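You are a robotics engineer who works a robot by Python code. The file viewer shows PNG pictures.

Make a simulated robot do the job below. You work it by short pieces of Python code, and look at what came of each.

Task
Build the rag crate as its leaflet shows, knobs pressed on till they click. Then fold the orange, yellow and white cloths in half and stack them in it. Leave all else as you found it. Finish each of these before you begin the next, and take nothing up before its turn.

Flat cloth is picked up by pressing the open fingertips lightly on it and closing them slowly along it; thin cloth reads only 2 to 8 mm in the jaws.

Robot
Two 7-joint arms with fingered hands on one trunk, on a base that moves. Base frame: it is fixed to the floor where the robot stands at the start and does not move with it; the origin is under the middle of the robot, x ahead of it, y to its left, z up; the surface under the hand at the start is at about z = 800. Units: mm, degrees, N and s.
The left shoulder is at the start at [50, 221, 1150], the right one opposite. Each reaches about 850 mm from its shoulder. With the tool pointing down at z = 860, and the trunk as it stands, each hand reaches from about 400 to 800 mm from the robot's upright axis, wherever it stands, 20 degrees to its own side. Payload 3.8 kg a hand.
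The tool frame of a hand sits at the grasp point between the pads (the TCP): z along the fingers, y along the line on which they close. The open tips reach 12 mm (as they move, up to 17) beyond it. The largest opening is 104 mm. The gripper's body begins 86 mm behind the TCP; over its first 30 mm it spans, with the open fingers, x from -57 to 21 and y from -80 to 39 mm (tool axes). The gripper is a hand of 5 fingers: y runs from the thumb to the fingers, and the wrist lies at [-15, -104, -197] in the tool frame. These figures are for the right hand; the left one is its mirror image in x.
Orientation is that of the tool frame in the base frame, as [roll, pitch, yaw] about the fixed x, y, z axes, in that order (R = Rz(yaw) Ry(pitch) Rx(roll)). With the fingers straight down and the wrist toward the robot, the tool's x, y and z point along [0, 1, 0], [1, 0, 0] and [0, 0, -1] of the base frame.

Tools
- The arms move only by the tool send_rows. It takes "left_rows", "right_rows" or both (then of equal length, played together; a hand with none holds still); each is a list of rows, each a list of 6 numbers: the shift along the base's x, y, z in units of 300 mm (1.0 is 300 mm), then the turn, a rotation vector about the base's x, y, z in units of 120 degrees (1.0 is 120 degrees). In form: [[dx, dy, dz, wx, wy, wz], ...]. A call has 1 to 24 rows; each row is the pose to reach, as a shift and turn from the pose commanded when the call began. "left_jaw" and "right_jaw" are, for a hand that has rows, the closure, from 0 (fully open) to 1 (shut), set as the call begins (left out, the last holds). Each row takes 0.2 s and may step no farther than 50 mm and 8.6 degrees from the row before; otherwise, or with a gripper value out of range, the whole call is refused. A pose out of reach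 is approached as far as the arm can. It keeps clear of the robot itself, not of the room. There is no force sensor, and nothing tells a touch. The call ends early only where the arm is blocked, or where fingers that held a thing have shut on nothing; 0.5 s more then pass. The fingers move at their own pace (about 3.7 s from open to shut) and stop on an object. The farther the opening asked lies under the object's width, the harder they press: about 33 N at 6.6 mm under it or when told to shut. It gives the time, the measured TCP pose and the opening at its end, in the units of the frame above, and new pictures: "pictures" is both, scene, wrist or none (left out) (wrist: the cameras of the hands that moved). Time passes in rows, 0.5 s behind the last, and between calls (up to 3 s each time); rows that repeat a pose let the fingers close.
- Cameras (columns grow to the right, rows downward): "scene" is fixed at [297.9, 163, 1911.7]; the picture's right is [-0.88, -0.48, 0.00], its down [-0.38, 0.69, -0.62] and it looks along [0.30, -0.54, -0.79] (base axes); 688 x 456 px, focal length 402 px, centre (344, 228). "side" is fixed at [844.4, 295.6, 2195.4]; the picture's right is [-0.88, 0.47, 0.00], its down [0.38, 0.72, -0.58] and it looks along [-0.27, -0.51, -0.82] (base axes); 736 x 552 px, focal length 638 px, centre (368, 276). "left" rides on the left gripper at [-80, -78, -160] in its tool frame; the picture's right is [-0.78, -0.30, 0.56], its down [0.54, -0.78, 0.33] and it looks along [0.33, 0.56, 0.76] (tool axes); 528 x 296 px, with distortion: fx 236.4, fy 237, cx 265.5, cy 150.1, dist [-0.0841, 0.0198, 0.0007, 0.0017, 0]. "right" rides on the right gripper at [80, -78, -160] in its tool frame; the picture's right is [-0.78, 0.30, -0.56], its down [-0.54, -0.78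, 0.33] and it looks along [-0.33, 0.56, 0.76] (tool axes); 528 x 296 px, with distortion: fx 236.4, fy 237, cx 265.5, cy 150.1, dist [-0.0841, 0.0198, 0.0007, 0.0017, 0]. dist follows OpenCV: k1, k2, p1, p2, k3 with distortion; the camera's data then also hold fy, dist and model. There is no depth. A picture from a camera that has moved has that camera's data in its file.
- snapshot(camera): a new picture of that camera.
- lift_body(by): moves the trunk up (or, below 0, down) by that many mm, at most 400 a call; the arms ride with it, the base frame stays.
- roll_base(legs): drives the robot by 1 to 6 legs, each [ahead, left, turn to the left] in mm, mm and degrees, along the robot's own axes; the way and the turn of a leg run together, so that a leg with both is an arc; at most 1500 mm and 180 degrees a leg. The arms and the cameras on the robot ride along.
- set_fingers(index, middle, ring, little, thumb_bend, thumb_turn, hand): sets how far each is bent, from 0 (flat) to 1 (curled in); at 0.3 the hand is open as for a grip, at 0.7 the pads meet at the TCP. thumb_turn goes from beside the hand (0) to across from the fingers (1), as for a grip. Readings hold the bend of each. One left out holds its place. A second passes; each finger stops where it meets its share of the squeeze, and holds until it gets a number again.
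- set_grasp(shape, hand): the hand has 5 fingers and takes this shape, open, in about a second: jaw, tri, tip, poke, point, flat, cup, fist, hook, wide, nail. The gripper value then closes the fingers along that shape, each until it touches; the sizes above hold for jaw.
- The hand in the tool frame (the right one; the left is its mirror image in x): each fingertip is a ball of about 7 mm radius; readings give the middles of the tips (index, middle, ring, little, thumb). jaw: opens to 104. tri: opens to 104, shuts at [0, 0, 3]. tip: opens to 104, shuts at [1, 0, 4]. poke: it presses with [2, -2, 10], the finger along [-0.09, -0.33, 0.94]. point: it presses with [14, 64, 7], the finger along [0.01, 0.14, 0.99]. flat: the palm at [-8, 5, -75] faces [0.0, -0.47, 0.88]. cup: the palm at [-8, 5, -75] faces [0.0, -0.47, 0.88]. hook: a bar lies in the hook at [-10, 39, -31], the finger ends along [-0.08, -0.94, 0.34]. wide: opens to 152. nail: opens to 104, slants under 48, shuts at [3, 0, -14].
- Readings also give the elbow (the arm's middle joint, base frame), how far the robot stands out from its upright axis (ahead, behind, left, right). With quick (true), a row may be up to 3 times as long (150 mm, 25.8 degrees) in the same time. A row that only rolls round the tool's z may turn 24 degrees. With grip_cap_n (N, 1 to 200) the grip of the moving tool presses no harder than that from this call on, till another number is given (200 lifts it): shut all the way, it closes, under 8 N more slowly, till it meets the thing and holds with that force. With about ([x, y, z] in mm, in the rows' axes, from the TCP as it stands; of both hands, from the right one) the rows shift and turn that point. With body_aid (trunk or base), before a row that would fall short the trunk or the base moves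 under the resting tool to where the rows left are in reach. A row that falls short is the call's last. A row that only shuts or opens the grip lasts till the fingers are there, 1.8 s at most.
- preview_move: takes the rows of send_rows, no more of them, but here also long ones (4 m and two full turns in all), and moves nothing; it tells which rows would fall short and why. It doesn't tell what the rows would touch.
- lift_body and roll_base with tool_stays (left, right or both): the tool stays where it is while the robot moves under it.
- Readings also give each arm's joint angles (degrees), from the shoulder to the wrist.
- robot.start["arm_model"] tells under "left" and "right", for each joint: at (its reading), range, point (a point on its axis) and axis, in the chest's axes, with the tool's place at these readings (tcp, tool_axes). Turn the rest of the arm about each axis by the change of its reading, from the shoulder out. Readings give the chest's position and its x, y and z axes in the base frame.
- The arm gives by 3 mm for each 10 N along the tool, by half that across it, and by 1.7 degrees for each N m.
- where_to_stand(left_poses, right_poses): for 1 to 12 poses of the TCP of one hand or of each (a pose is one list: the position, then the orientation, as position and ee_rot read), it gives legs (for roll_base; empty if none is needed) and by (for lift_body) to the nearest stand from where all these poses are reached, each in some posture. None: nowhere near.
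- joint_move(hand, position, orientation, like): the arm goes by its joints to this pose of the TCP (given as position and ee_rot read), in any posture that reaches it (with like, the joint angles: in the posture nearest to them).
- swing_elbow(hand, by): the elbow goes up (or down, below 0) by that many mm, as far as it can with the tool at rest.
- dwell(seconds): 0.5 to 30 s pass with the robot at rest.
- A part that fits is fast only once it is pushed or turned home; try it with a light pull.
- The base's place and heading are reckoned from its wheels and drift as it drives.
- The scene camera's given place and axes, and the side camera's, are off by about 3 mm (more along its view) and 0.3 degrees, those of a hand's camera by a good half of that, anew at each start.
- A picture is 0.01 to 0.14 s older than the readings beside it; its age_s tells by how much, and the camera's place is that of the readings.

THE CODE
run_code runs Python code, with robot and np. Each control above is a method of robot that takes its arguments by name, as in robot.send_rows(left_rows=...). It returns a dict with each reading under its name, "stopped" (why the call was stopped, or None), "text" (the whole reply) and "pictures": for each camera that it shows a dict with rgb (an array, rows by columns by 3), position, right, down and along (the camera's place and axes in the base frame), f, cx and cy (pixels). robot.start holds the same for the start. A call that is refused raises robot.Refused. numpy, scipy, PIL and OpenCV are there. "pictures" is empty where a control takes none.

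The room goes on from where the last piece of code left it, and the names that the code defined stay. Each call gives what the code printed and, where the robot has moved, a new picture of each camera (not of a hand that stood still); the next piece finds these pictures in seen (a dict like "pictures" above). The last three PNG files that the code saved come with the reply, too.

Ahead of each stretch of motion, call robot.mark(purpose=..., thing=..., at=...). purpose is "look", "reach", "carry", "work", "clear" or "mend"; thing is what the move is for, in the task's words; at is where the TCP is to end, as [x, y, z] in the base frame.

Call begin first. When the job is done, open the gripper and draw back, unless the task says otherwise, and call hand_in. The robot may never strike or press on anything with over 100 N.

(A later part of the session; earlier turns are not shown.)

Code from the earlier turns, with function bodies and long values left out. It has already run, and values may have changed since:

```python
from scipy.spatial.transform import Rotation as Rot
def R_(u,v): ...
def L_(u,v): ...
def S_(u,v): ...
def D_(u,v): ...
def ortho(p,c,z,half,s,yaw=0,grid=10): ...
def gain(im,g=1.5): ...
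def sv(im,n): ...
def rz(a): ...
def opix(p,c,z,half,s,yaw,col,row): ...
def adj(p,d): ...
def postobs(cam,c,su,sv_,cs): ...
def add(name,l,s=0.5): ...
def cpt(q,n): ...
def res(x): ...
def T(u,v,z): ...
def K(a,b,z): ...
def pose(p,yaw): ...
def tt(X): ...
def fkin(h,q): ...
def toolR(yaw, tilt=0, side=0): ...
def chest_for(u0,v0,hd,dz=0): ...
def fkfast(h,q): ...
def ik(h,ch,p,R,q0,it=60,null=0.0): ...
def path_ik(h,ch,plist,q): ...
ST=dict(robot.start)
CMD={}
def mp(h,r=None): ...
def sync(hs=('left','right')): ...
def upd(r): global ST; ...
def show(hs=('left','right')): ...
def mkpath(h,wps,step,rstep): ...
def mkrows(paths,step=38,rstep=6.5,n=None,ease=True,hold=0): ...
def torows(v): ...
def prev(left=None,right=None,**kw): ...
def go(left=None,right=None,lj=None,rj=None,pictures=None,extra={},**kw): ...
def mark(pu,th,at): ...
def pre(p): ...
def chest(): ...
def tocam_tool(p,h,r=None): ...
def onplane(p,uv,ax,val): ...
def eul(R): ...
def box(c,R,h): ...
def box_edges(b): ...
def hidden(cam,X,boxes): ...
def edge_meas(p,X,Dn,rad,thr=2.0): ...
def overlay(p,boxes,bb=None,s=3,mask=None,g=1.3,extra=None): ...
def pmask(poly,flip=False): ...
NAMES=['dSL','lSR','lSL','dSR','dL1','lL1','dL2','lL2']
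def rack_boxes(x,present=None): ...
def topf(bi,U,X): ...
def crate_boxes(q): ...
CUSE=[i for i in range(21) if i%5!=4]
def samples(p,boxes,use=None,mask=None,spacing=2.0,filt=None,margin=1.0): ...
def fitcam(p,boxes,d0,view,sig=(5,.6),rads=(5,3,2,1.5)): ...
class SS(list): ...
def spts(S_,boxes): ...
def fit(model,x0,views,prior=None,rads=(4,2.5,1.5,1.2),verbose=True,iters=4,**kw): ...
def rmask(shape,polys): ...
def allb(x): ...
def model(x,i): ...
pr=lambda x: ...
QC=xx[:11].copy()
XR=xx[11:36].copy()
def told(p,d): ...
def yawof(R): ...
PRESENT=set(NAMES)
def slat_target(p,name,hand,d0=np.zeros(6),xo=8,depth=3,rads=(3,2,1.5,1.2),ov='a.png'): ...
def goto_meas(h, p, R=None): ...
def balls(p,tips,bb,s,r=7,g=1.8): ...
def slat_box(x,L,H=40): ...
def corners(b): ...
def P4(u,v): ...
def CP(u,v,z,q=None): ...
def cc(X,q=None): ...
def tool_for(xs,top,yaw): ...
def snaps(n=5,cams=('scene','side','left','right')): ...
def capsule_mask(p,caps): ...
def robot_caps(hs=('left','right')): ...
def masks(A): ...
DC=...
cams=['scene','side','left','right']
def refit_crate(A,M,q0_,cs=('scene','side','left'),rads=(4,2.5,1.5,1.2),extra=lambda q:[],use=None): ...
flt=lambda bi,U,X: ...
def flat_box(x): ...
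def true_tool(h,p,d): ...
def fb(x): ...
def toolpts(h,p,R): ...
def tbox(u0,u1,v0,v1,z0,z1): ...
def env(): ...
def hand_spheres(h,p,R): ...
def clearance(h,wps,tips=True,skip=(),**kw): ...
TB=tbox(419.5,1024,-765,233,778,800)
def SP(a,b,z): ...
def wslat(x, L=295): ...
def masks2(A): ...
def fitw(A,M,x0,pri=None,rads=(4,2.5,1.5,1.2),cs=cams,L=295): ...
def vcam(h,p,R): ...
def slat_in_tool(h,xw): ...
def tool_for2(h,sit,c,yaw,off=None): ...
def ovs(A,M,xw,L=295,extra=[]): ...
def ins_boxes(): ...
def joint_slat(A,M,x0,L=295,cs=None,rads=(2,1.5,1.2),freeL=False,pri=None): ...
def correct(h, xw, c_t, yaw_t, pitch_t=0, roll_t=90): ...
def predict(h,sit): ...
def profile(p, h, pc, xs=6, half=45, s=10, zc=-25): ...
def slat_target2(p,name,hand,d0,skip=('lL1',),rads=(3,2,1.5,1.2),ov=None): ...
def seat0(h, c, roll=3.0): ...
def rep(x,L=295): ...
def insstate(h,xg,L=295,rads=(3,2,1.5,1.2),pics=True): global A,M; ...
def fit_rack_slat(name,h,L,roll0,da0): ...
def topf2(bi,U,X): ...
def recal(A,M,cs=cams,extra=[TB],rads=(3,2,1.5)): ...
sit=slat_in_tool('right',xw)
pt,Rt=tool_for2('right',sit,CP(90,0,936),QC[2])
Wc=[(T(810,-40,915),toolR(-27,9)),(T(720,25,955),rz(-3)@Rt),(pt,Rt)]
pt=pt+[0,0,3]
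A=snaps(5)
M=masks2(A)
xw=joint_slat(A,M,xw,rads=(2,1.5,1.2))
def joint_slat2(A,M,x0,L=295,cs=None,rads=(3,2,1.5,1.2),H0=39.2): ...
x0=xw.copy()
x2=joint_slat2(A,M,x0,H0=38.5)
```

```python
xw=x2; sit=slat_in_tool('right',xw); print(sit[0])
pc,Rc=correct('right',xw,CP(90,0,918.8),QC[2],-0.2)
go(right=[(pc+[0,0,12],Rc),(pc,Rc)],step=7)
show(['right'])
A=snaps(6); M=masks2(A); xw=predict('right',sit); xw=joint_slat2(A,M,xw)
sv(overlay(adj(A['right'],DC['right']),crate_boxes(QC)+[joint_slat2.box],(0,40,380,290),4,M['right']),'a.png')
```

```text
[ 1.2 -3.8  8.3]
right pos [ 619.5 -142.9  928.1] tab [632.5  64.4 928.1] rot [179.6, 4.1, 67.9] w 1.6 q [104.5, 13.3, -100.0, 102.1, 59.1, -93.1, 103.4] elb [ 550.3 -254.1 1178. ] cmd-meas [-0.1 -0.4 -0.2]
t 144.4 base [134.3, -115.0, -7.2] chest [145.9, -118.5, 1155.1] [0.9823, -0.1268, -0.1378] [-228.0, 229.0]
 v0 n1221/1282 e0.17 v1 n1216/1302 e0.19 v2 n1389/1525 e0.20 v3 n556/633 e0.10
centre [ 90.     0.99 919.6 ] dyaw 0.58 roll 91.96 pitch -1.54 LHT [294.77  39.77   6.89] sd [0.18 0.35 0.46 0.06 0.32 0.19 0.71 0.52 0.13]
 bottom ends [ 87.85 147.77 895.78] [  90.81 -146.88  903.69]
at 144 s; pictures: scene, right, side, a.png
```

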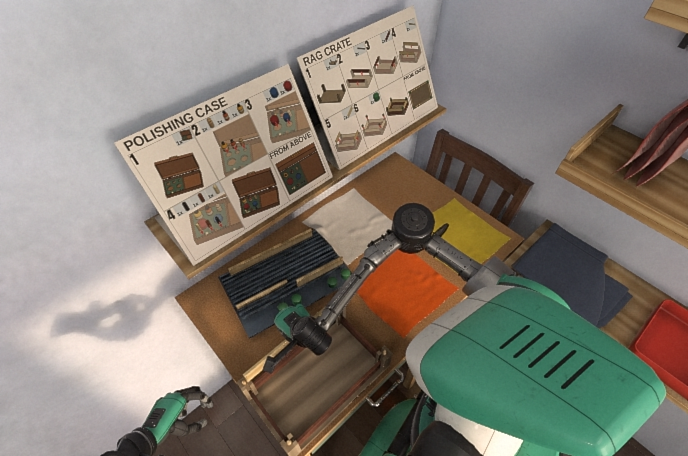

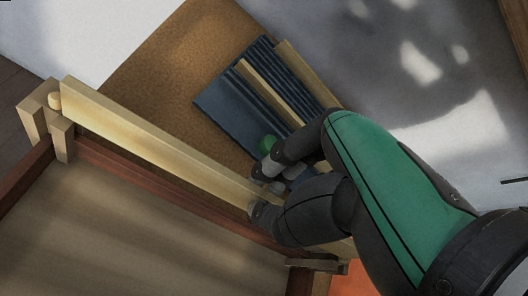

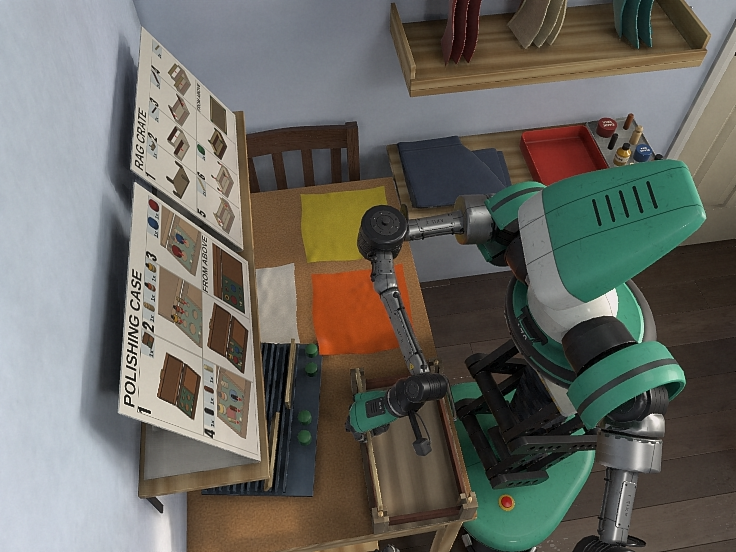

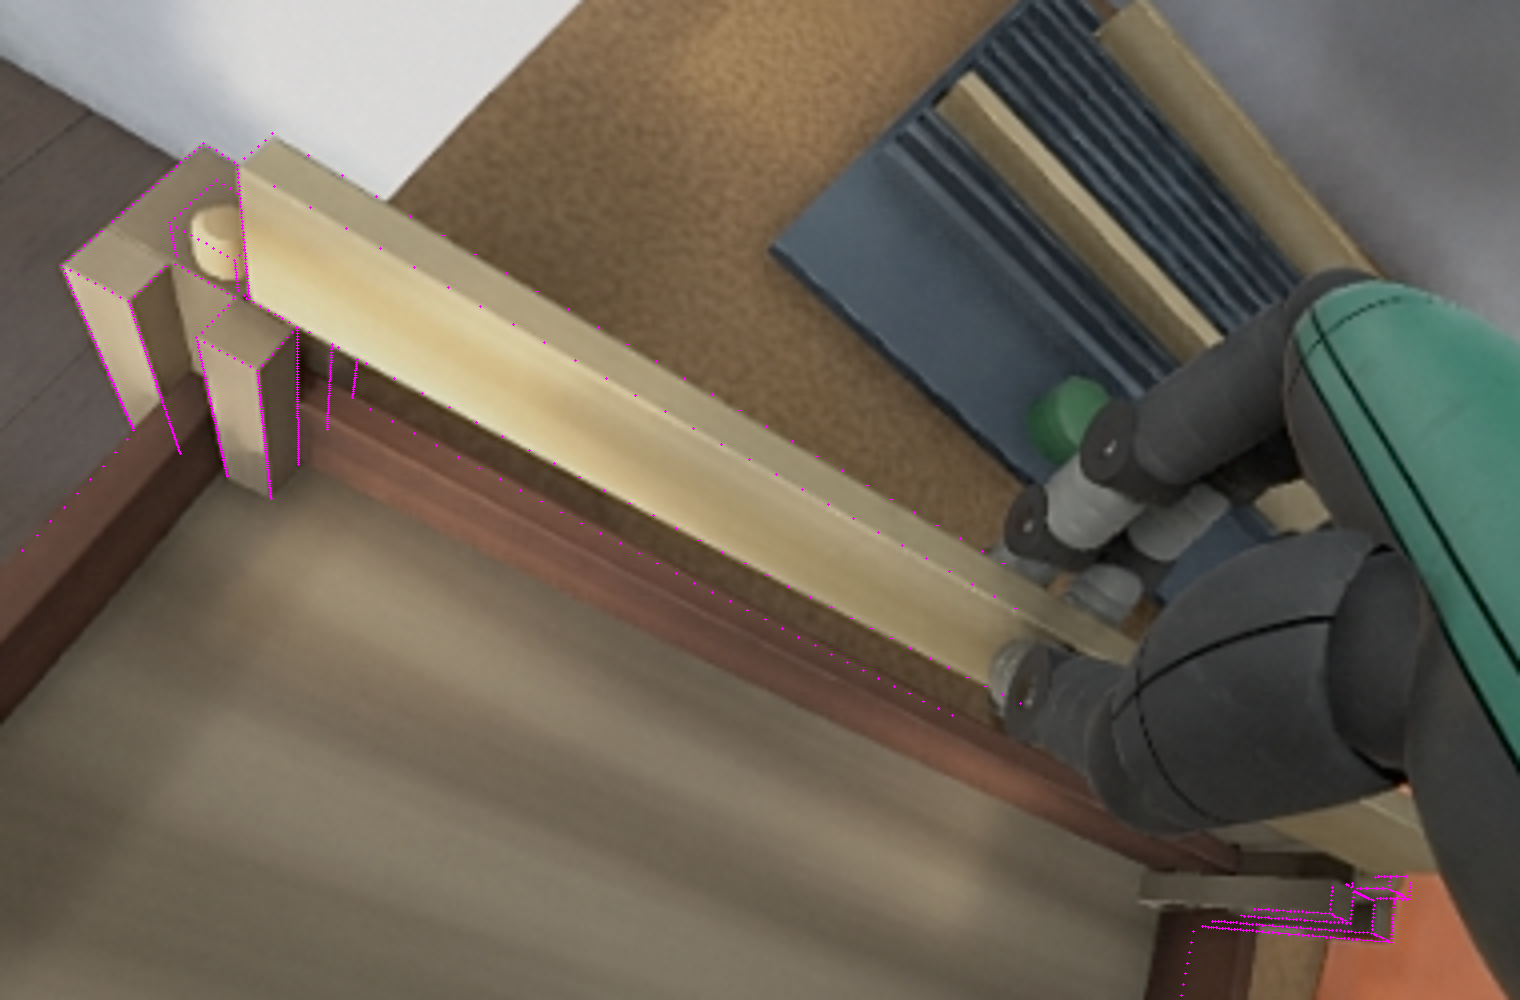

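```python
print(ST['right_fingertips'])
for cs in (('right',),('left',),('scene','side')):
    x=fitw(A,M,xw,pri=lambda x:(x-xw)/np.array([2,2,1.5,1,1.5,1.5]),cs=cs,rads=(2,1.5,1.2)); print(cs); rep(x)
x1=joint_slat(A,M,xw)
sv(overlay(adj(A['left'],DC['left']),crate_boxes(QC)+[wslat(x1)],(280,0,420,180),7,M['left']),'b.png')
```

```text
[[10.2, 5.7, 5.5], [-9.1, 7.9, 3.9], [-25.4, -3.9, -65.9], [-37.8, -5.9, -71.3], [0.2, -9.9, 2.6]]
 v0 n94/119 e0.07
('right',)
  centre [ 90.68   0.81 919.58] dyaw 0.64 roll 91.99 pitch -1.61 bottom ends [ 88.35 147.68 895.45] [  91.63 -147.19  903.75]
 v0 n113/115 e0.16
('left',)
  centre [ 90.36   0.56 919.2 ] dyaw 0.34 roll 90.76 pitch -1.76 bottom ends [ 89.21 147.37 894.69] [  90.98 -147.48  903.74]
 v0 n71/71 e0.07 v1 n167/168 e0.30
('scene', 'side')
  centre [ 90.01   0.95 919.47] dyaw 0.49 roll 91.18 pitch -1.34 bottom ends [ 88.35 147.93 896.02] [  90.86 -146.98  902.94]
 v0 n1220/1282 e0.18 v1 n1208/1291 e0.19 v2 n1392/1527 e0.21 v3 n534/631 e0.08
centre [ 90.15   0.9  920.41] dyaw 0.43 roll 91.69 pitch -1.89 L 295.0 sd [0.14 0.11 0.43 0.06 0.18 0.19 0.05]
 bottom ends [ 88.45 147.65 895.56] [  90.68 -147.18  905.29]
at 144 s; pictures: b.png
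```

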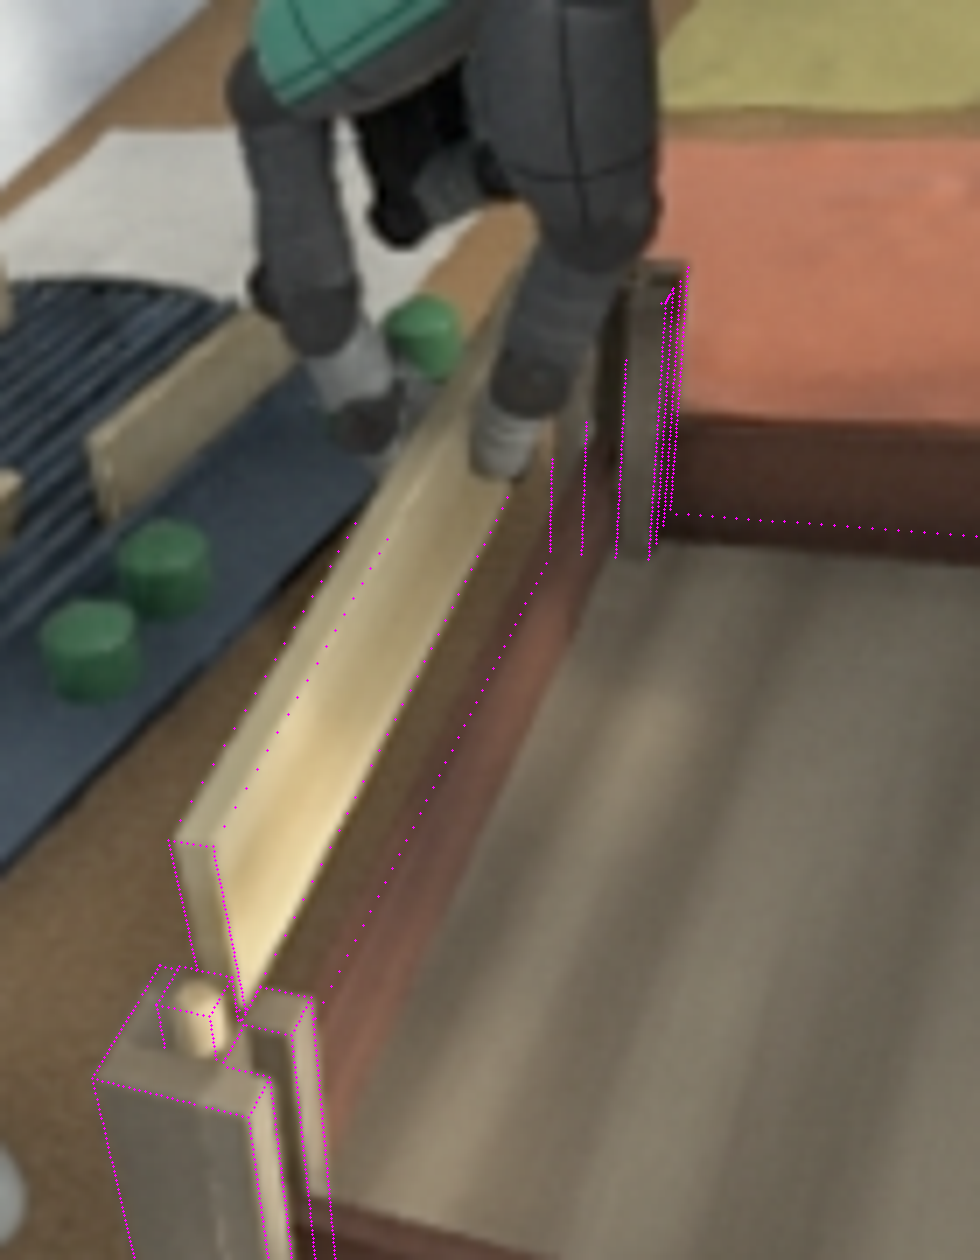

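```python
xw=np.r_[CP(90.2,0.8,919.8),QC[2]+0.48,91.4,-1.7]; sit=slat_in_tool('right',xw)
pc,Rc=correct('right',xw,CP(90,0,918.3),QC[2],-0.3)
go(right=[(pc,Rc)],n=2,ease=False)
show(['right']); print(ST['right_fingertips'])
A=snaps(6); M=masks2(A); xw=predict('right',sit); x1=joint_slat(A,M,xw,rads=(3,2,1.5,1.2)); x2=joint_slat2(A,M,x1)
sv(overlay(adj(A['right'],DC['right']),crate_boxes(QC)+[joint_slat2.box],(0,40,380,290),4,M['right']),'a.png')
```

```text
right pos [ 618.8 -143.9  927.1] tab [632.2  63.2 927.1] rot [178.5, 2.8, 67.3] w 2.6 q [104.3, 14.1, -100.3, 103.8, 57.5, -92.9, 105.5] elb [ 550.5 -258.3 1176.9] cmd-meas [-0.1 -0.2 -0.6]
t 145.3 base [134.3, -115.0, -7.2] chest [146.0, -118.4, 1155.0] [0.9823, -0.1268, -0.138] [-228.0, 229.0]
[[7.9, 5.7, 4.0], [-9.0, 7.0, 2.6], [-25.4, -3.9, -65.9], [-37.8, -5.9, -71.3], [0.2, -10.9, 3.0]]
 v0 n1213/1291 e0.18 v1 n1203/1287 e0.18 v2 n1337/1493 e0.19 v3 n549/657 e0.08
centre [ 89.1    0.29 920.01] dyaw -0.97 roll 89.21 pitch -1.57 L 295.0 sd [0.14 0.16 0.41 0.06 0.18 0.2  0.05]
 bottom ends [ 91.87 147.16 895.97] [  86.86 -147.69  904.07]
 v0 n1194/1271 e0.19 v1 n1208/1282 e0.19 v2 n1337/1491 e0.19 v3 n592/660 e0.16
centre [ 89.15   0.07 918.56] dyaw -1.14 roll 89.22 pitch -1.98 LHT [294.74  40.34   6.81] sd [0.16 0.37 0.42 0.06 0.31 0.18 0.74 0.53 0.12]
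 bottom ends [ 92.34 146.62 893.31] [  86.48 -147.89  903.5 ]
at 145 s; pictures: scene, side, a.png
```

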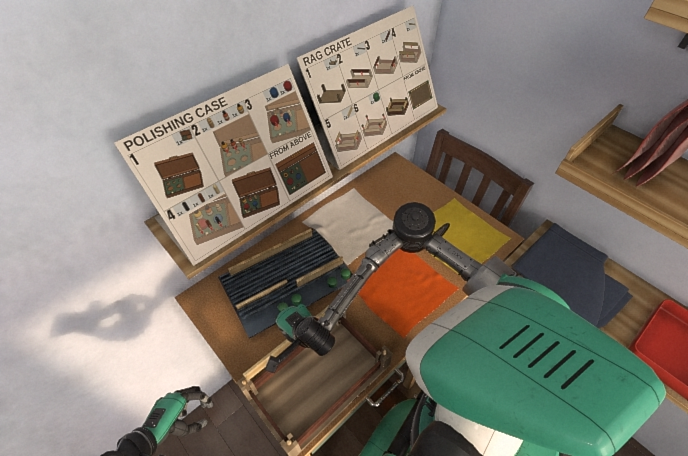

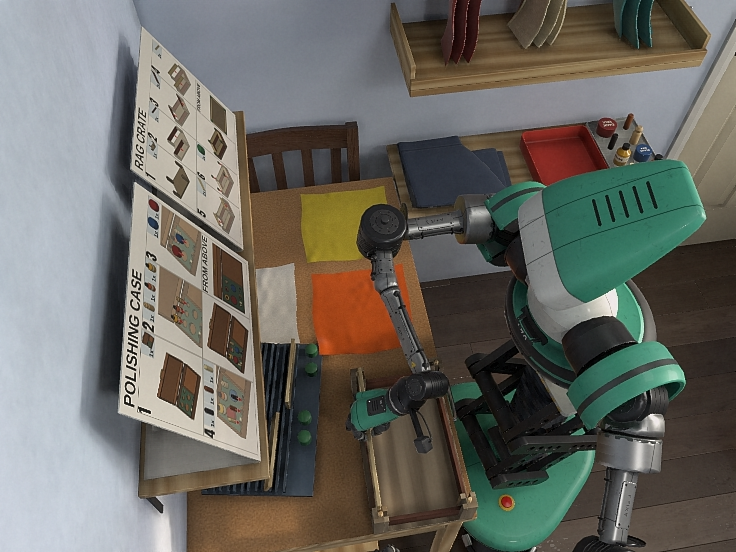

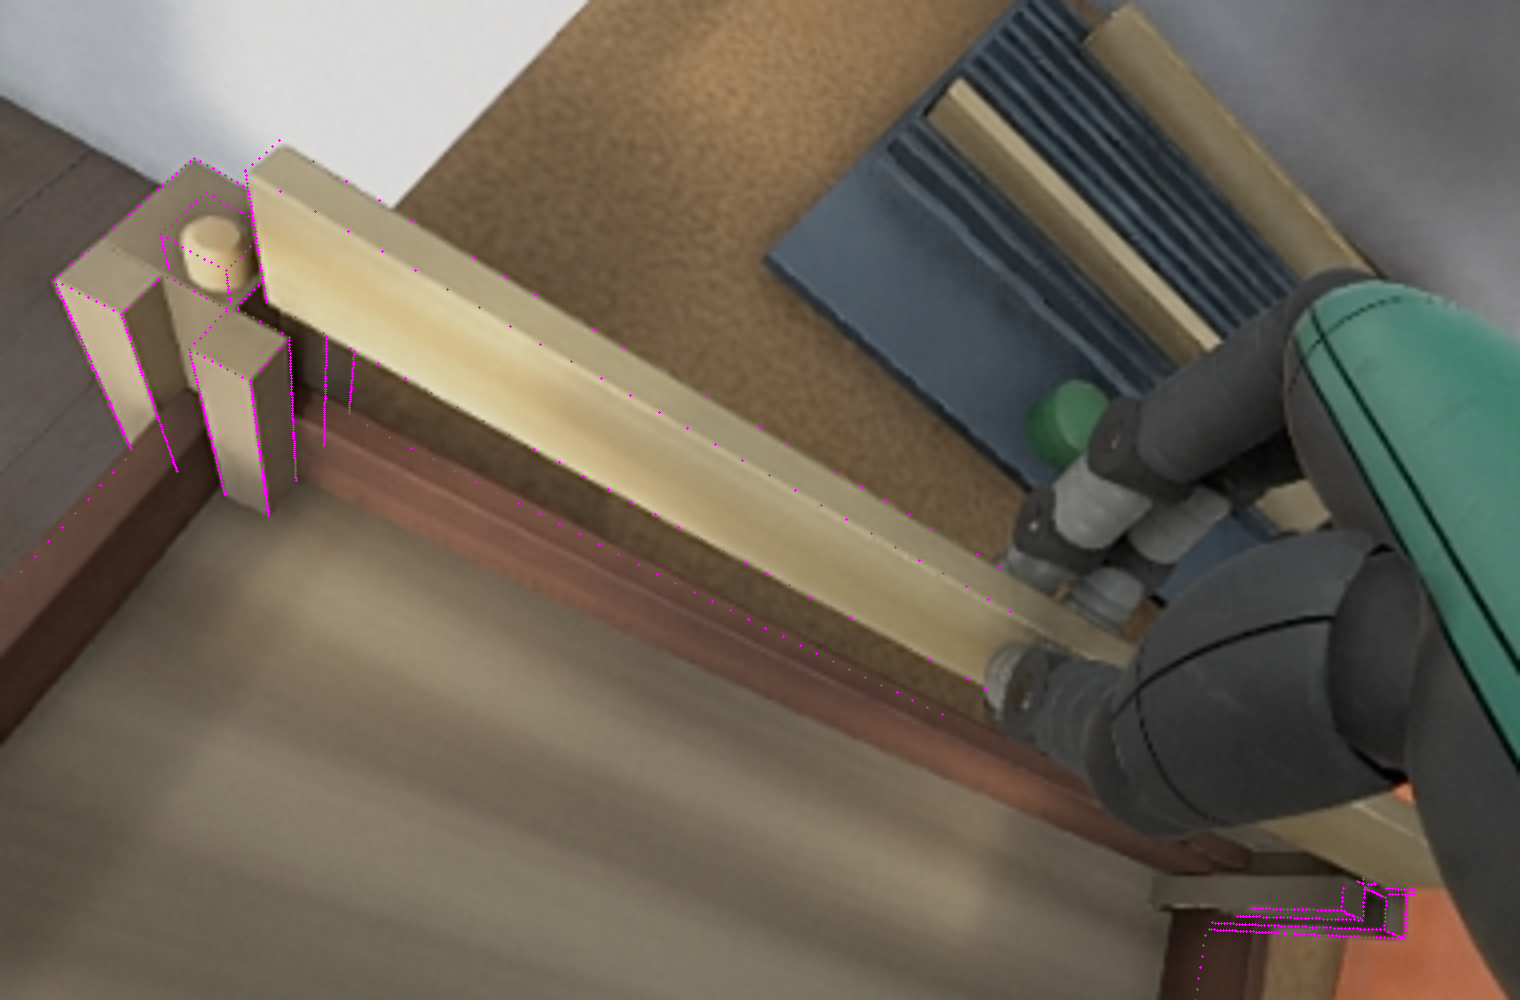

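```python
xw=(x1+x2)/2; sit=slat_in_tool('right',xw)
pc,Rc=correct('right',xw,CP(90,0,xw[2]+0.5),QC[2]-0.1,xw[5],89.7)
go(right=[(pc,Rc)],n=2,ease=False)
show(['right']); print(ST['right_fingertips'])
A=snaps(6); M=masks2(A); xw=predict('right',sit); x1=joint_slat(A,M,xw,rads=(3,2,1.5,1.2)); x2=joint_slat2(A,M,x1)
sv(overlay(adj(A['right'],DC['right']),crate_boxes(QC)+[joint_slat2.box],(0,40,380,290),4,M['right']),'a.png')
```

```text
right pos [ 619.8 -143.9  928. ] tab [633.1  63.5 928. ] rot [178.6, 2.8, 68.0] w 2.6 q [104.4, 14.3, -100.2, 103.8, 57.4, -92.4, 104.6] elb [ 549.8 -259.4 1177.1] cmd-meas [-0.2 -0.6 -1.1]
t 146.1 base [134.3, -115.0, -7.2] chest [146.0, -118.5, 1155.0] [0.9823, -0.1268, -0.138] [-228.0, 229.0]
[[7.9, 5.7, 4.0], [-9.0, 7.0, 2.6], [-25.4, -3.9, -65.9], [-37.8, -5.9, -71.3], [0.2, -10.9, 3.0]]
 v0 n1195/1264 e0.19 v1 n1191/1282 e0.19 v2 n1364/1507 e0.20 v3 n576/678 e0.09
centre [ 90.2    0.33 920.31] dyaw -0.49 roll 89.42 pitch -2.43 L 295.0 sd [0.15 0.13 0.43 0.06 0.18 0.19 0.05]
 bottom ends [ 91.66 146.84 894.07] [  89.14 -147.88  906.59]
 v0 n1220/1289 e0.18 v1 n1202/1288 e0.19 v2 n1360/1507 e0.19 v3 n610/680 e0.15
centre [ 90.25   0.71 918.6 ] dyaw -0.32 roll 89.22 pitch -1.91 LHT [294.46  40.51   6.7 ] sd [0.18 0.34 0.45 0.06 0.31 0.18 0.69 0.54 0.12]
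 bottom ends [ 91.34 147.18 893.46] [  89.7  -147.11  903.25]
at 146 s; pictures: scene, side, a.png
```

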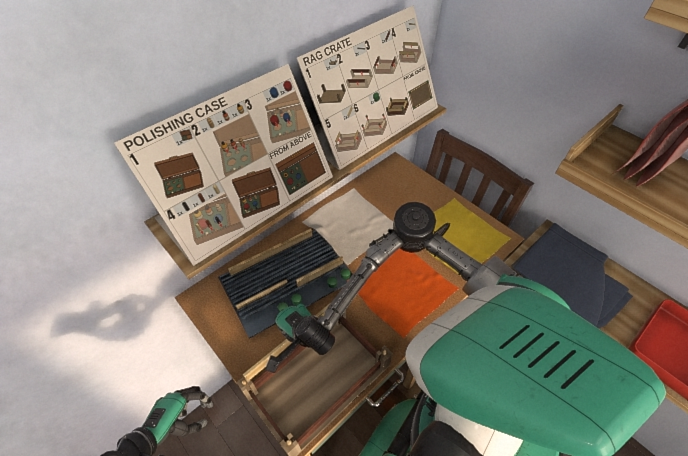

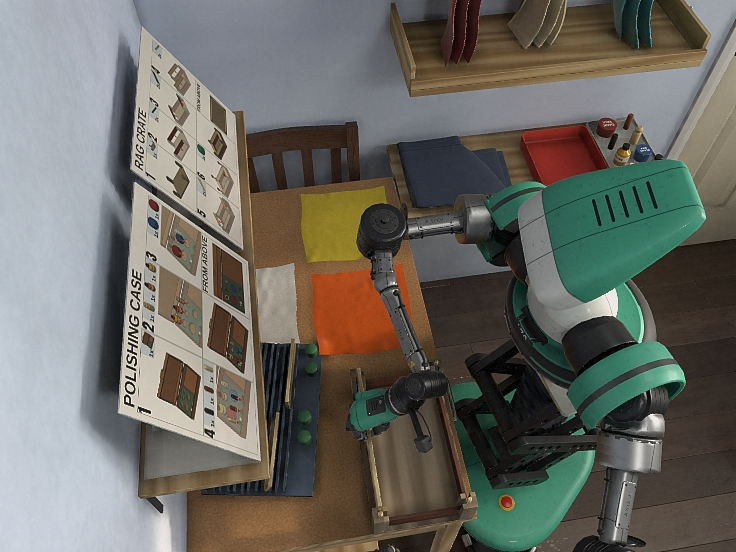

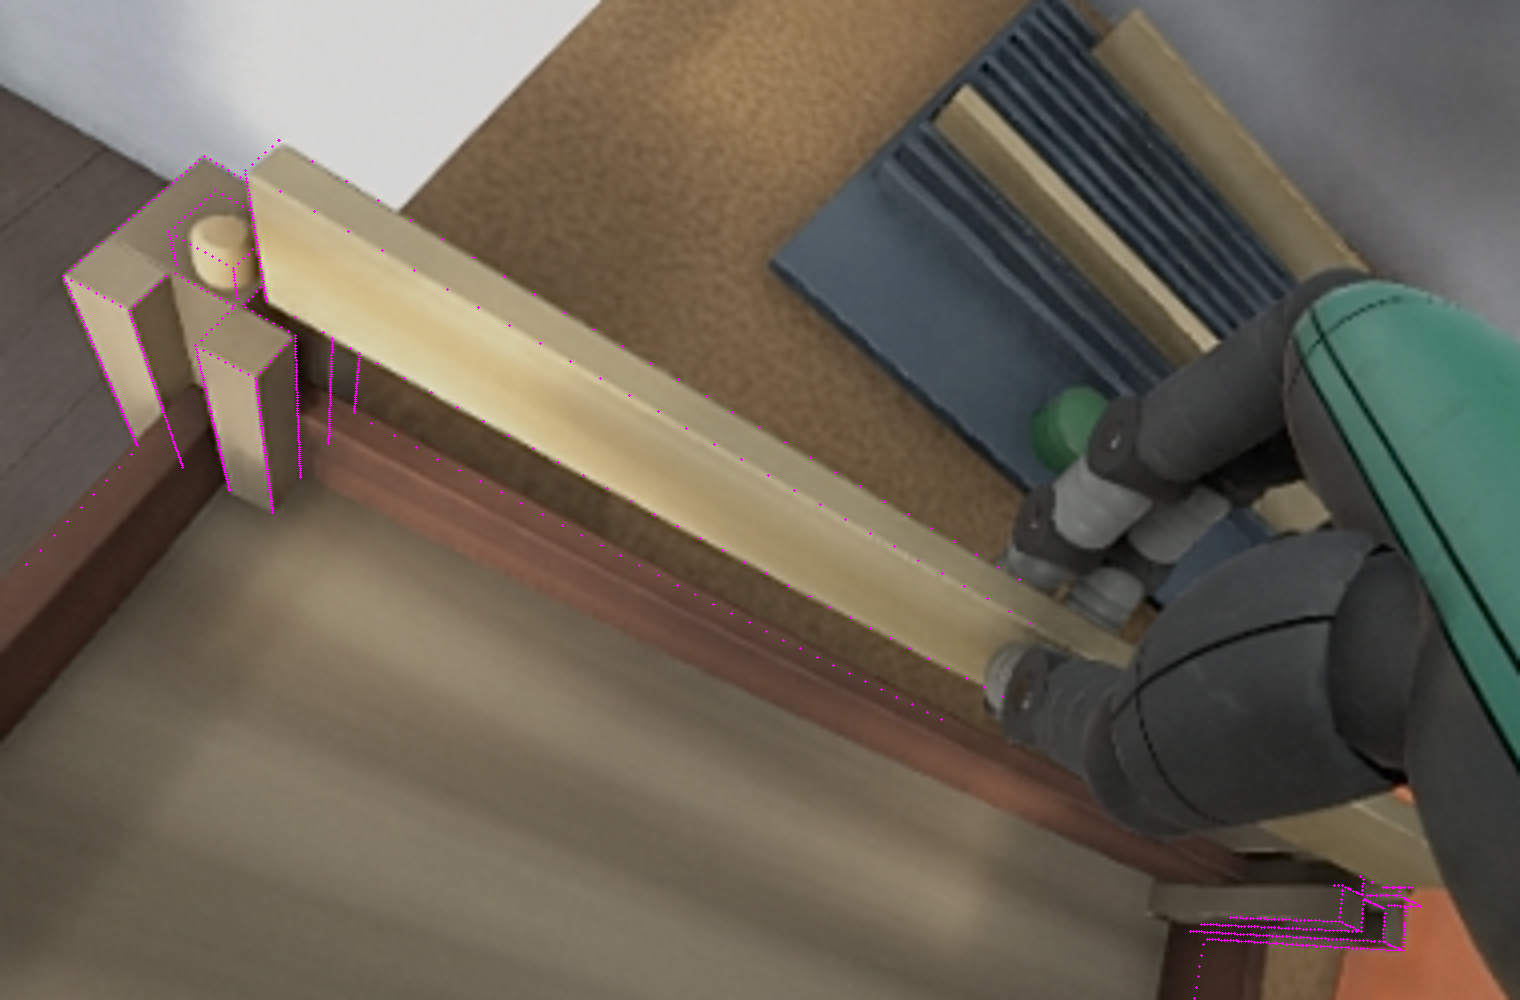

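```python
xw=(x1+x2)/2; sit=slat_in_tool('right',xw)
pc,Rc=correct('right',xw,CP(89.8,0.2,xw[2]),QC[2]+0.05,xw[5],89.8)
go(right=[(pc,Rc),(pc+[0,0,-4.5],Rc)],n=3,ease=False)
show(['right']); print(ST['right_fingertips'])
A=snaps(6); M=masks2(A); xw=predict('right',sit); x1=joint_slat(A,M,xw,rads=(3,2,1.5,1.2)); x2=joint_slat2(A,M,x1)
sv(overlay(adj(A['right'],DC['right']),crate_boxes(QC)+[joint_slat2.box],(0,40,380,290),4,M['right']),'a.png')
```

```text
right pos [ 619.5 -144.6  923.5] tab [633.   62.8 923.5] rot [179.3, 2.9, 68.6] w 2.0 q [103.9, 14.6, -100.3, 103.6, 57.4, -91.7, 103.9] elb [ 550.6 -261.4 1174.9] cmd-meas [-0.3 -0.1 -1.1]
t 147.7 base [134.3, -115.0, -7.2] chest [145.7, -118.6, 1155.0] [0.9823, -0.1268, -0.1377] [-228.0, 229.0]
[[7.9, 5.7, 4.0], [-8.9, 7.3, 4.0], [-25.4, -3.9, -65.9], [-37.8, -5.9, -71.3], [0.2, -10.9, 3.0]]
 v0 n1186/1258 e0.19 v1 n1158/1282 e0.20 v2 n1348/1489 e0.21 v3 n531/633 e0.14
centre [ 87.2   -0.26 922.92] dyaw 0.66 roll 90.85 pitch -3.09 L 295.0 sd [0.19 0.16 0.57 0.08 0.18 0.24 0.05]
 bottom ends [ 85.22 145.94 895.  ] [  88.61 -148.61  910.91]
 v0 n1207/1279 e0.18 v1 n1169/1295 e0.20 v2 n1348/1486 e0.20 v3 n563/635 e0.15
centre [ 88.42  -0.46 918.16] dyaw 1.23 roll 91.97 pitch -1.48 LHT [294.82  38.73   6.72] sd [0.21 0.38 0.53 0.09 0.32 0.22 0.74 0.5  0.12]
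 bottom ends [ 84.61 146.35 895.02] [  90.92 -148.3   902.62]
at 148 s; pictures: scene, right, side, a.png
```

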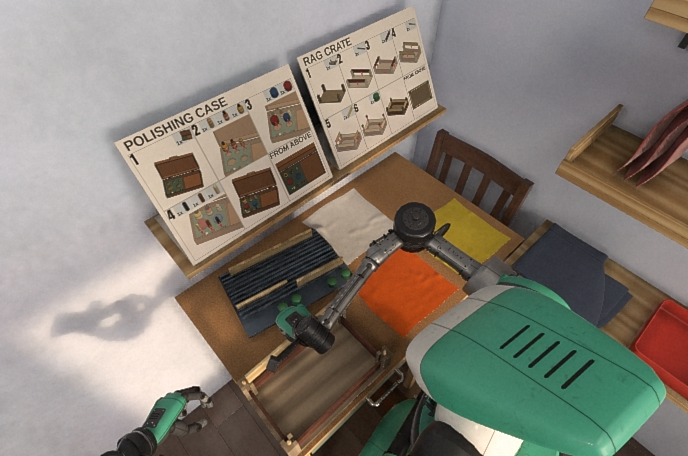

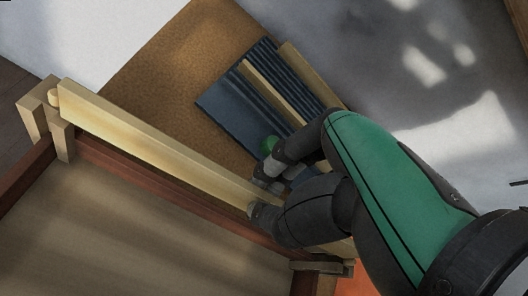

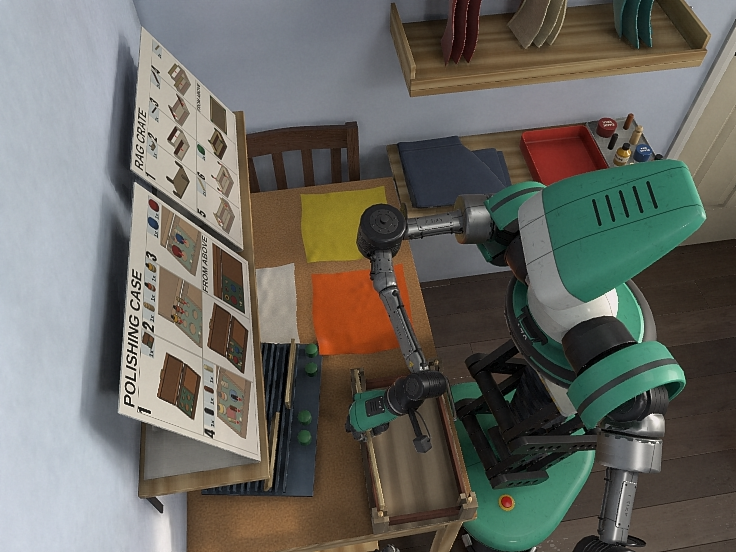

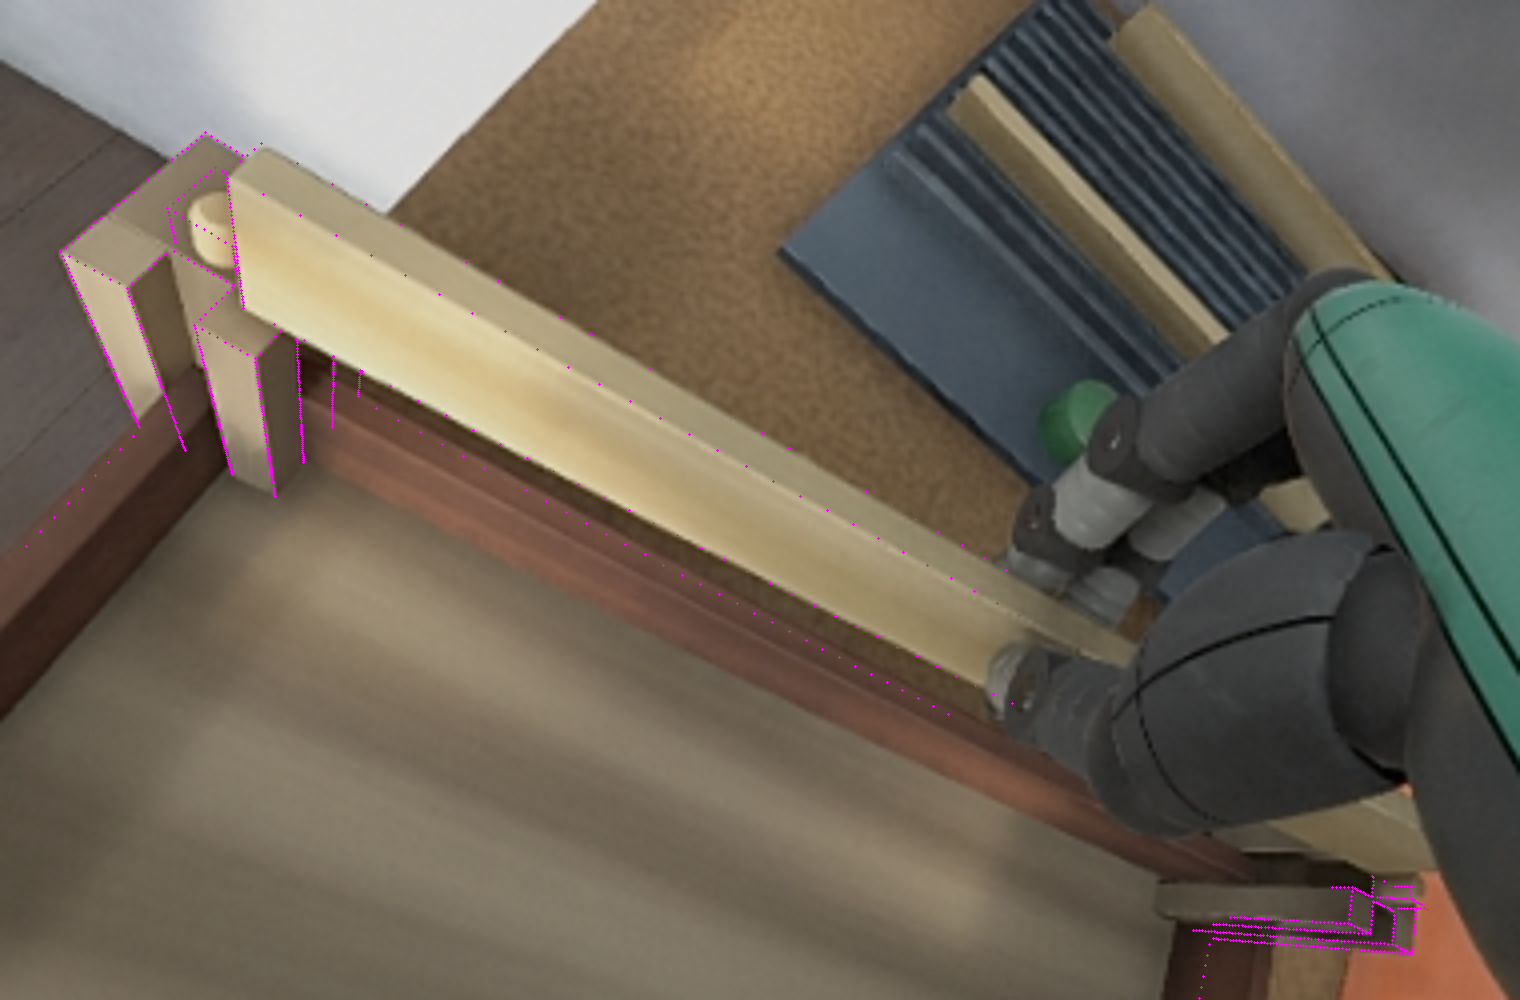

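```python
Bx=crate_boxes(QC)+[joint_slat2.box]
sv(np.hstack([overlay(adj(A['side'],DC['side']),Bx,(335,350,415,545),6,M['side']),overlay(A['side'],[],(335,350,415,545),6)]),'a.png')
sv(overlay(adj(A['scene'],DC['scene']),Bx,(230,290,360,410),9,M['scene']),'b.png')
sv(np.hstack([overlay(adj(A['left'],DC['left']),Bx,(285,0,395,170),7,M['left']),overlay(A['left'],[],(285,0,395,170),7)]),'c.png')
print(ST['text'][-900:])
```

```text
9, 17.4, 4.7], [8.9, 17.9, 4.0], [25.4, -6.9, -54.6], [36.6, -8.2, -61.9], [1.0, -18.3, 3.2]]
left_joint angles: [49.1, 51.1, -20.1, 74.6, 107.2, -92.3, -41.2]
left_elbow: [387.2, 296.2, 1023.9]
right_position: [619.5, -144.6, 923.5]
right_ee_rot: [179.3, 2.9, 68.6]
right_gripper_width: 2.0
right_shape: tri
right_bend: [0.7, 0.7, 1.0, 1.0, 0.67, 1.0]
right_fingertips: [[7.9, 5.7, 4.0], [-8.9, 7.3, 4.0], [-25.4, -3.9, -65.9], [-37.8, -5.9, -71.3], [0.2, -10.9, 3.0]]
right_joint angles: [103.9, 14.6, -100.3, 103.6, 57.4, -91.7, 103.9]
right_elbow: [437.0, -424.9, 1174.9]
right joints allow a turn about the tool's z of: [100.0, -230.0]
trunk travel left (down, up): [-228.0, 229.0]
robot x, y, heading: [134.3, -115.0, -7.2]
stands out: [600.0, 370.0, 520.0, 360.0]
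chest position: [145.7, -118.6, 1155.0]
chest axes: [[0.9823, -0.1268, -0.1377], [0.128, 0.9918, 0.0], [0.1366, -0.0176, 0.9905]]
at 148 s; pictures: a.png, b.png, c.png
```

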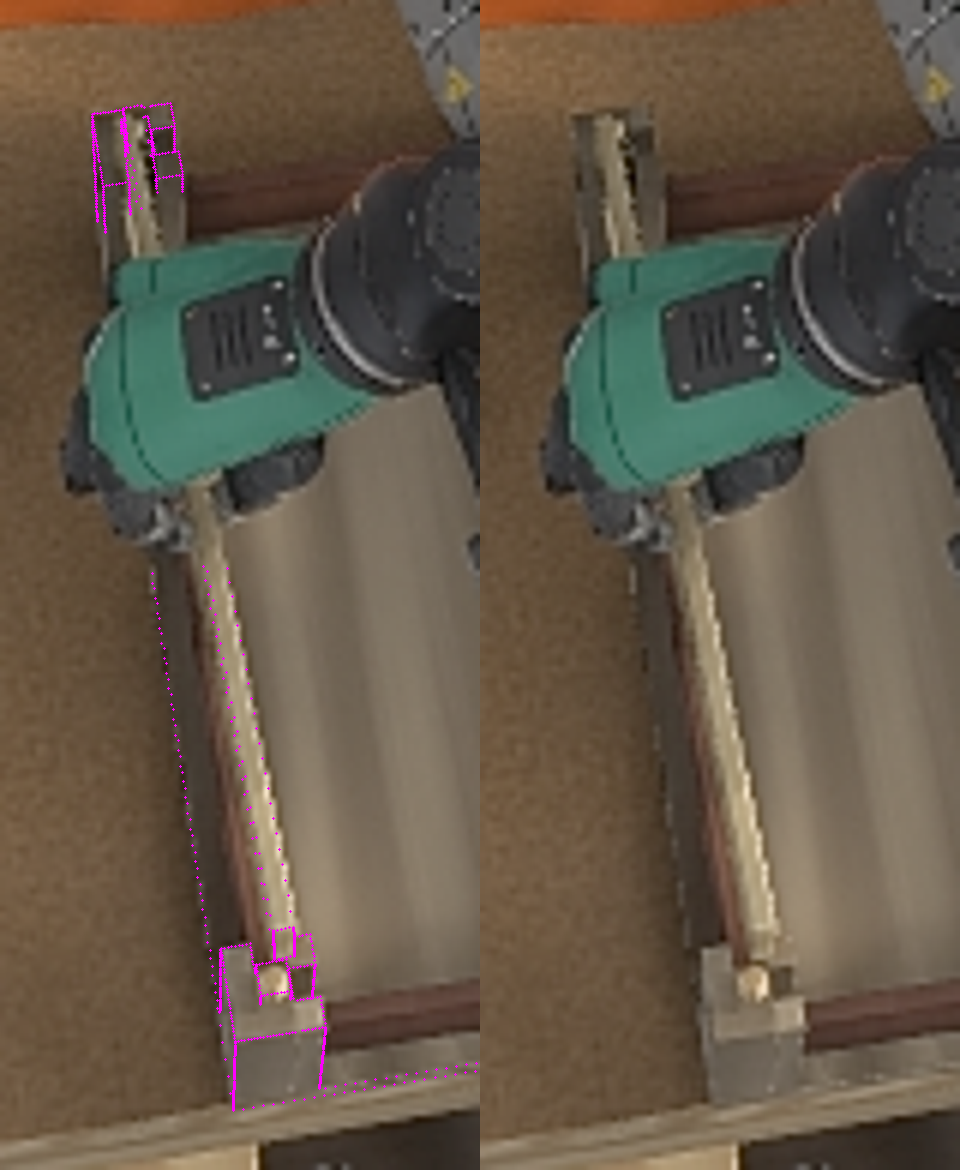

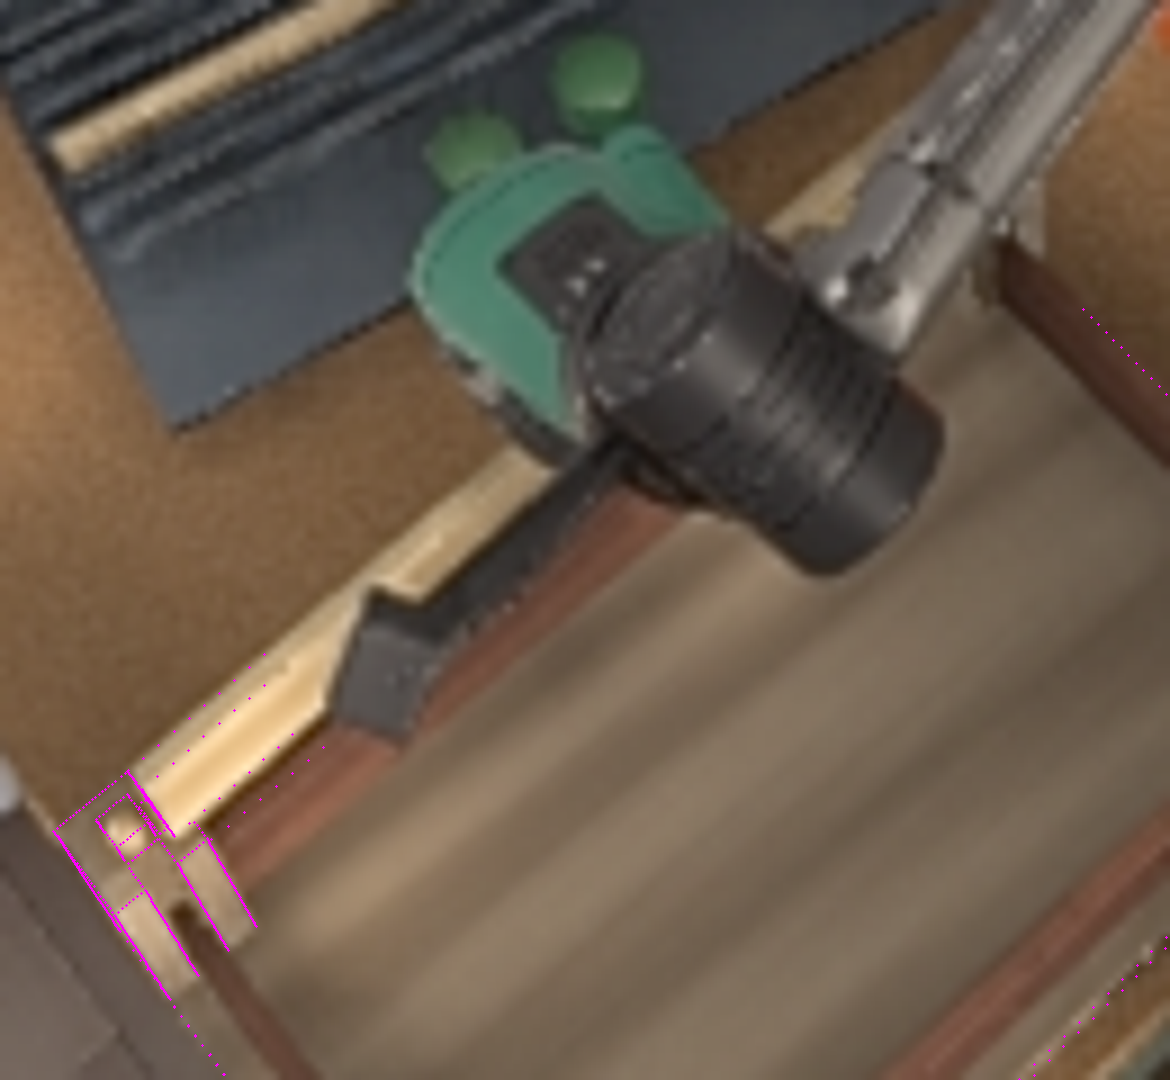

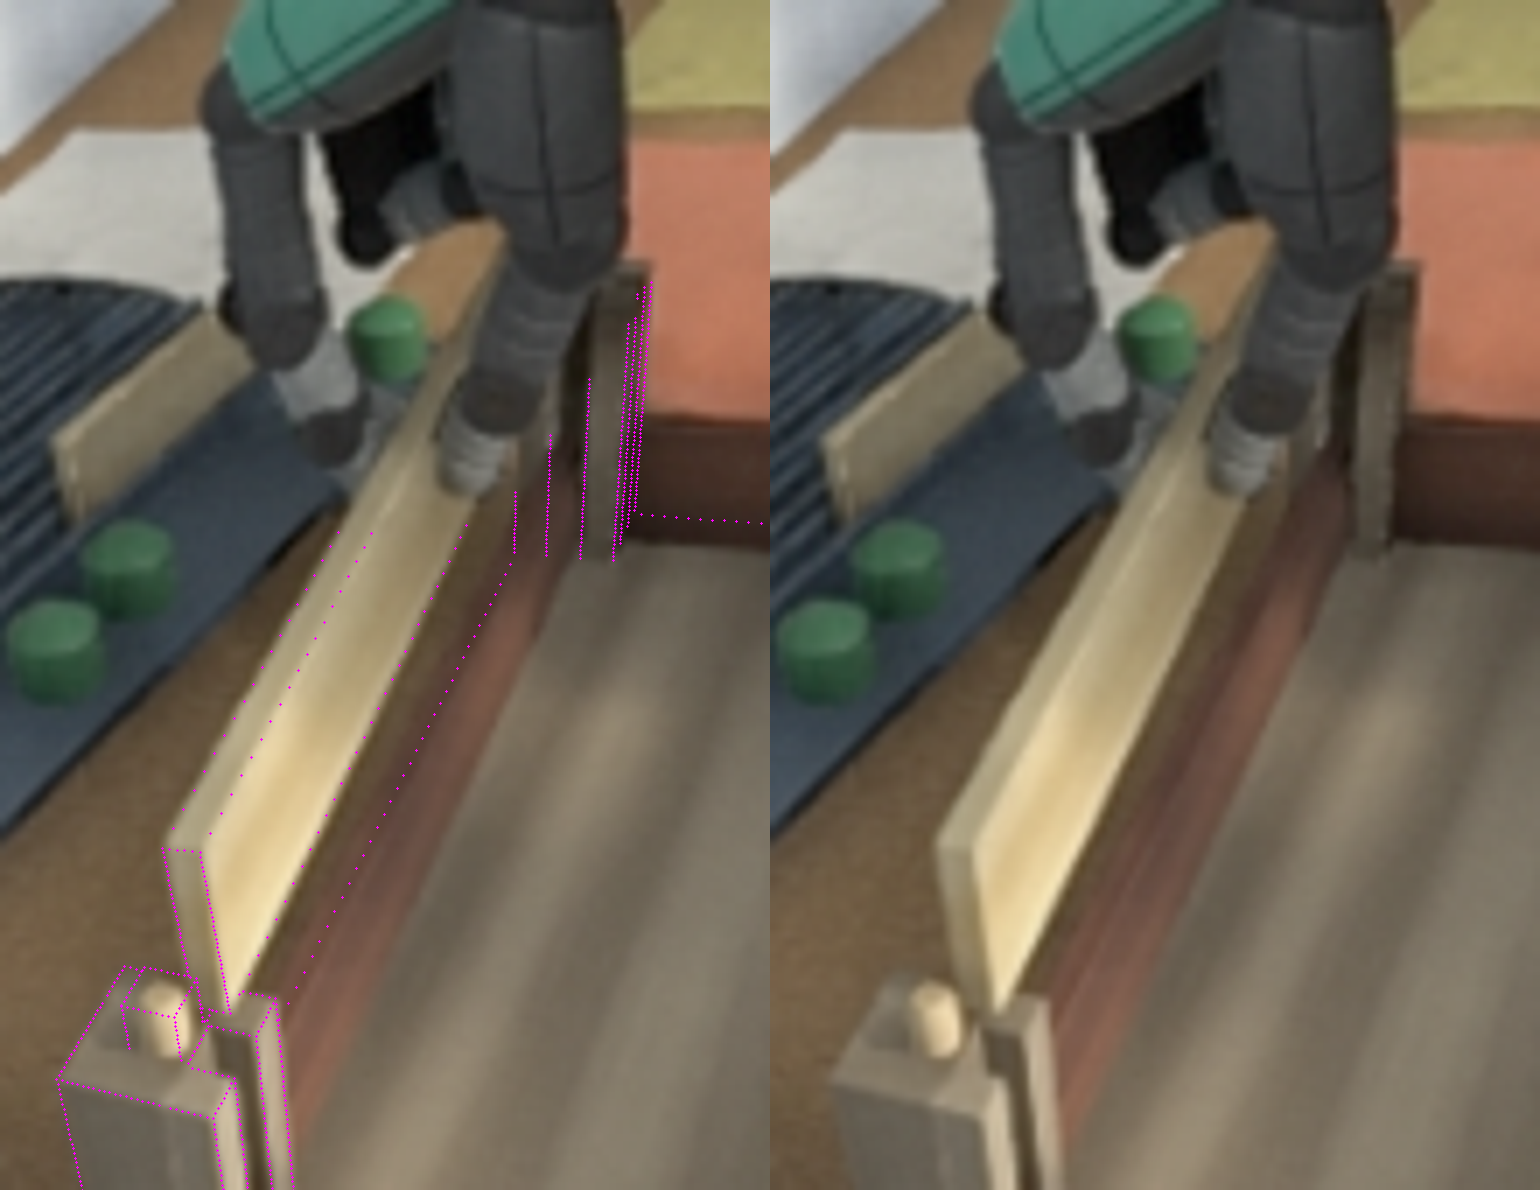

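```python
mark('mend','light long slat',CP(90,0,882))
p,R=CMD['right']
go(right=[(p+[0,0,7],R)],n=3,ease=False,hold=1,rj=1.0,extra=dict(grip_cap_n=9))
show(['right']); print(ST['right_fingertips'])
A=snaps(8); M=masks2(A)
M0=M.copy()
sv(np.hstack([overlay(A['side'],[],(335,350,415,545),6),np.repeat(np.repeat(M['side'][350:545,335:415].astype(np.uint8)*255,6,0),6,1)[...,None].repeat(3,2)]),'b.png')
x0=np.r_[CP(89.5,0,922),QC[2]+1.2,91,-0.5]
x1=joint_slat(A,M,x0,rads=(4,3,2,1.5,1.2)); x2=joint_slat2(A,M,x1)
sv(overlay(adj(A['right'],DC['right']),crate_boxes(QC)+[joint_slat2.box],(0,40,380,290),4,M['right']),'a.png')
```

```text
right pos [ 619.6 -144.5  929.5] tab [633.1  62.9 929.5] rot [179.3, 2.9, 68.6] w 2.0 q [104.3, 14.8, -99.7, 103.8, 58.0, -92.2, 103.5] elb [ 550.9 -262.3 1177.1] cmd-meas [-0.4 -0.2 -0.1]
t 149.0 base [134.3, -115.0, -7.2] chest [146.0, -118.5, 1155.0] [0.9823, -0.1268, -0.138] [-228.0, 229.0]
[[7.9, 5.7, 4.0], [-8.5, 8.3, 4.2], [-25.4, -3.9, -65.9], [-37.8, -5.9, -71.3], [0.2, -10.9, 3.0]]
 v0 n1183/1255 e0.19 v1 n1145/1269 e0.19 v2 n1409/1535 e0.20 v3 n489/602 e0.16
centre [ 86.59   0.12 930.75] dyaw 1.49 roll 90.83 pitch -5.82 L 295.0 sd [0.17 0.17 0.59 0.07 0.19 0.26 0.05]
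 bottom ends [ 82.54 144.78 895.91] [  90.17 -148.61  925.8 ]
 v0 n1183/1256 e0.19 v1 n1167/1281 e0.18 v2 n1407/1535 e0.20 v3 n518/603 e0.09
centre [ 87.04  -0.13 927.21] dyaw 1.67 roll 91.59 pitch -4.81 LHT [294.72  39.22   6.53] sd [0.23 0.48 0.55 0.07 0.34 0.23 0.98 0.54 0.12]
 bottom ends [ 82.27 144.99 895.32] [  90.83 -148.56  920.03]
at 149 s; pictures: scene, right, side, b.png, a.png
```

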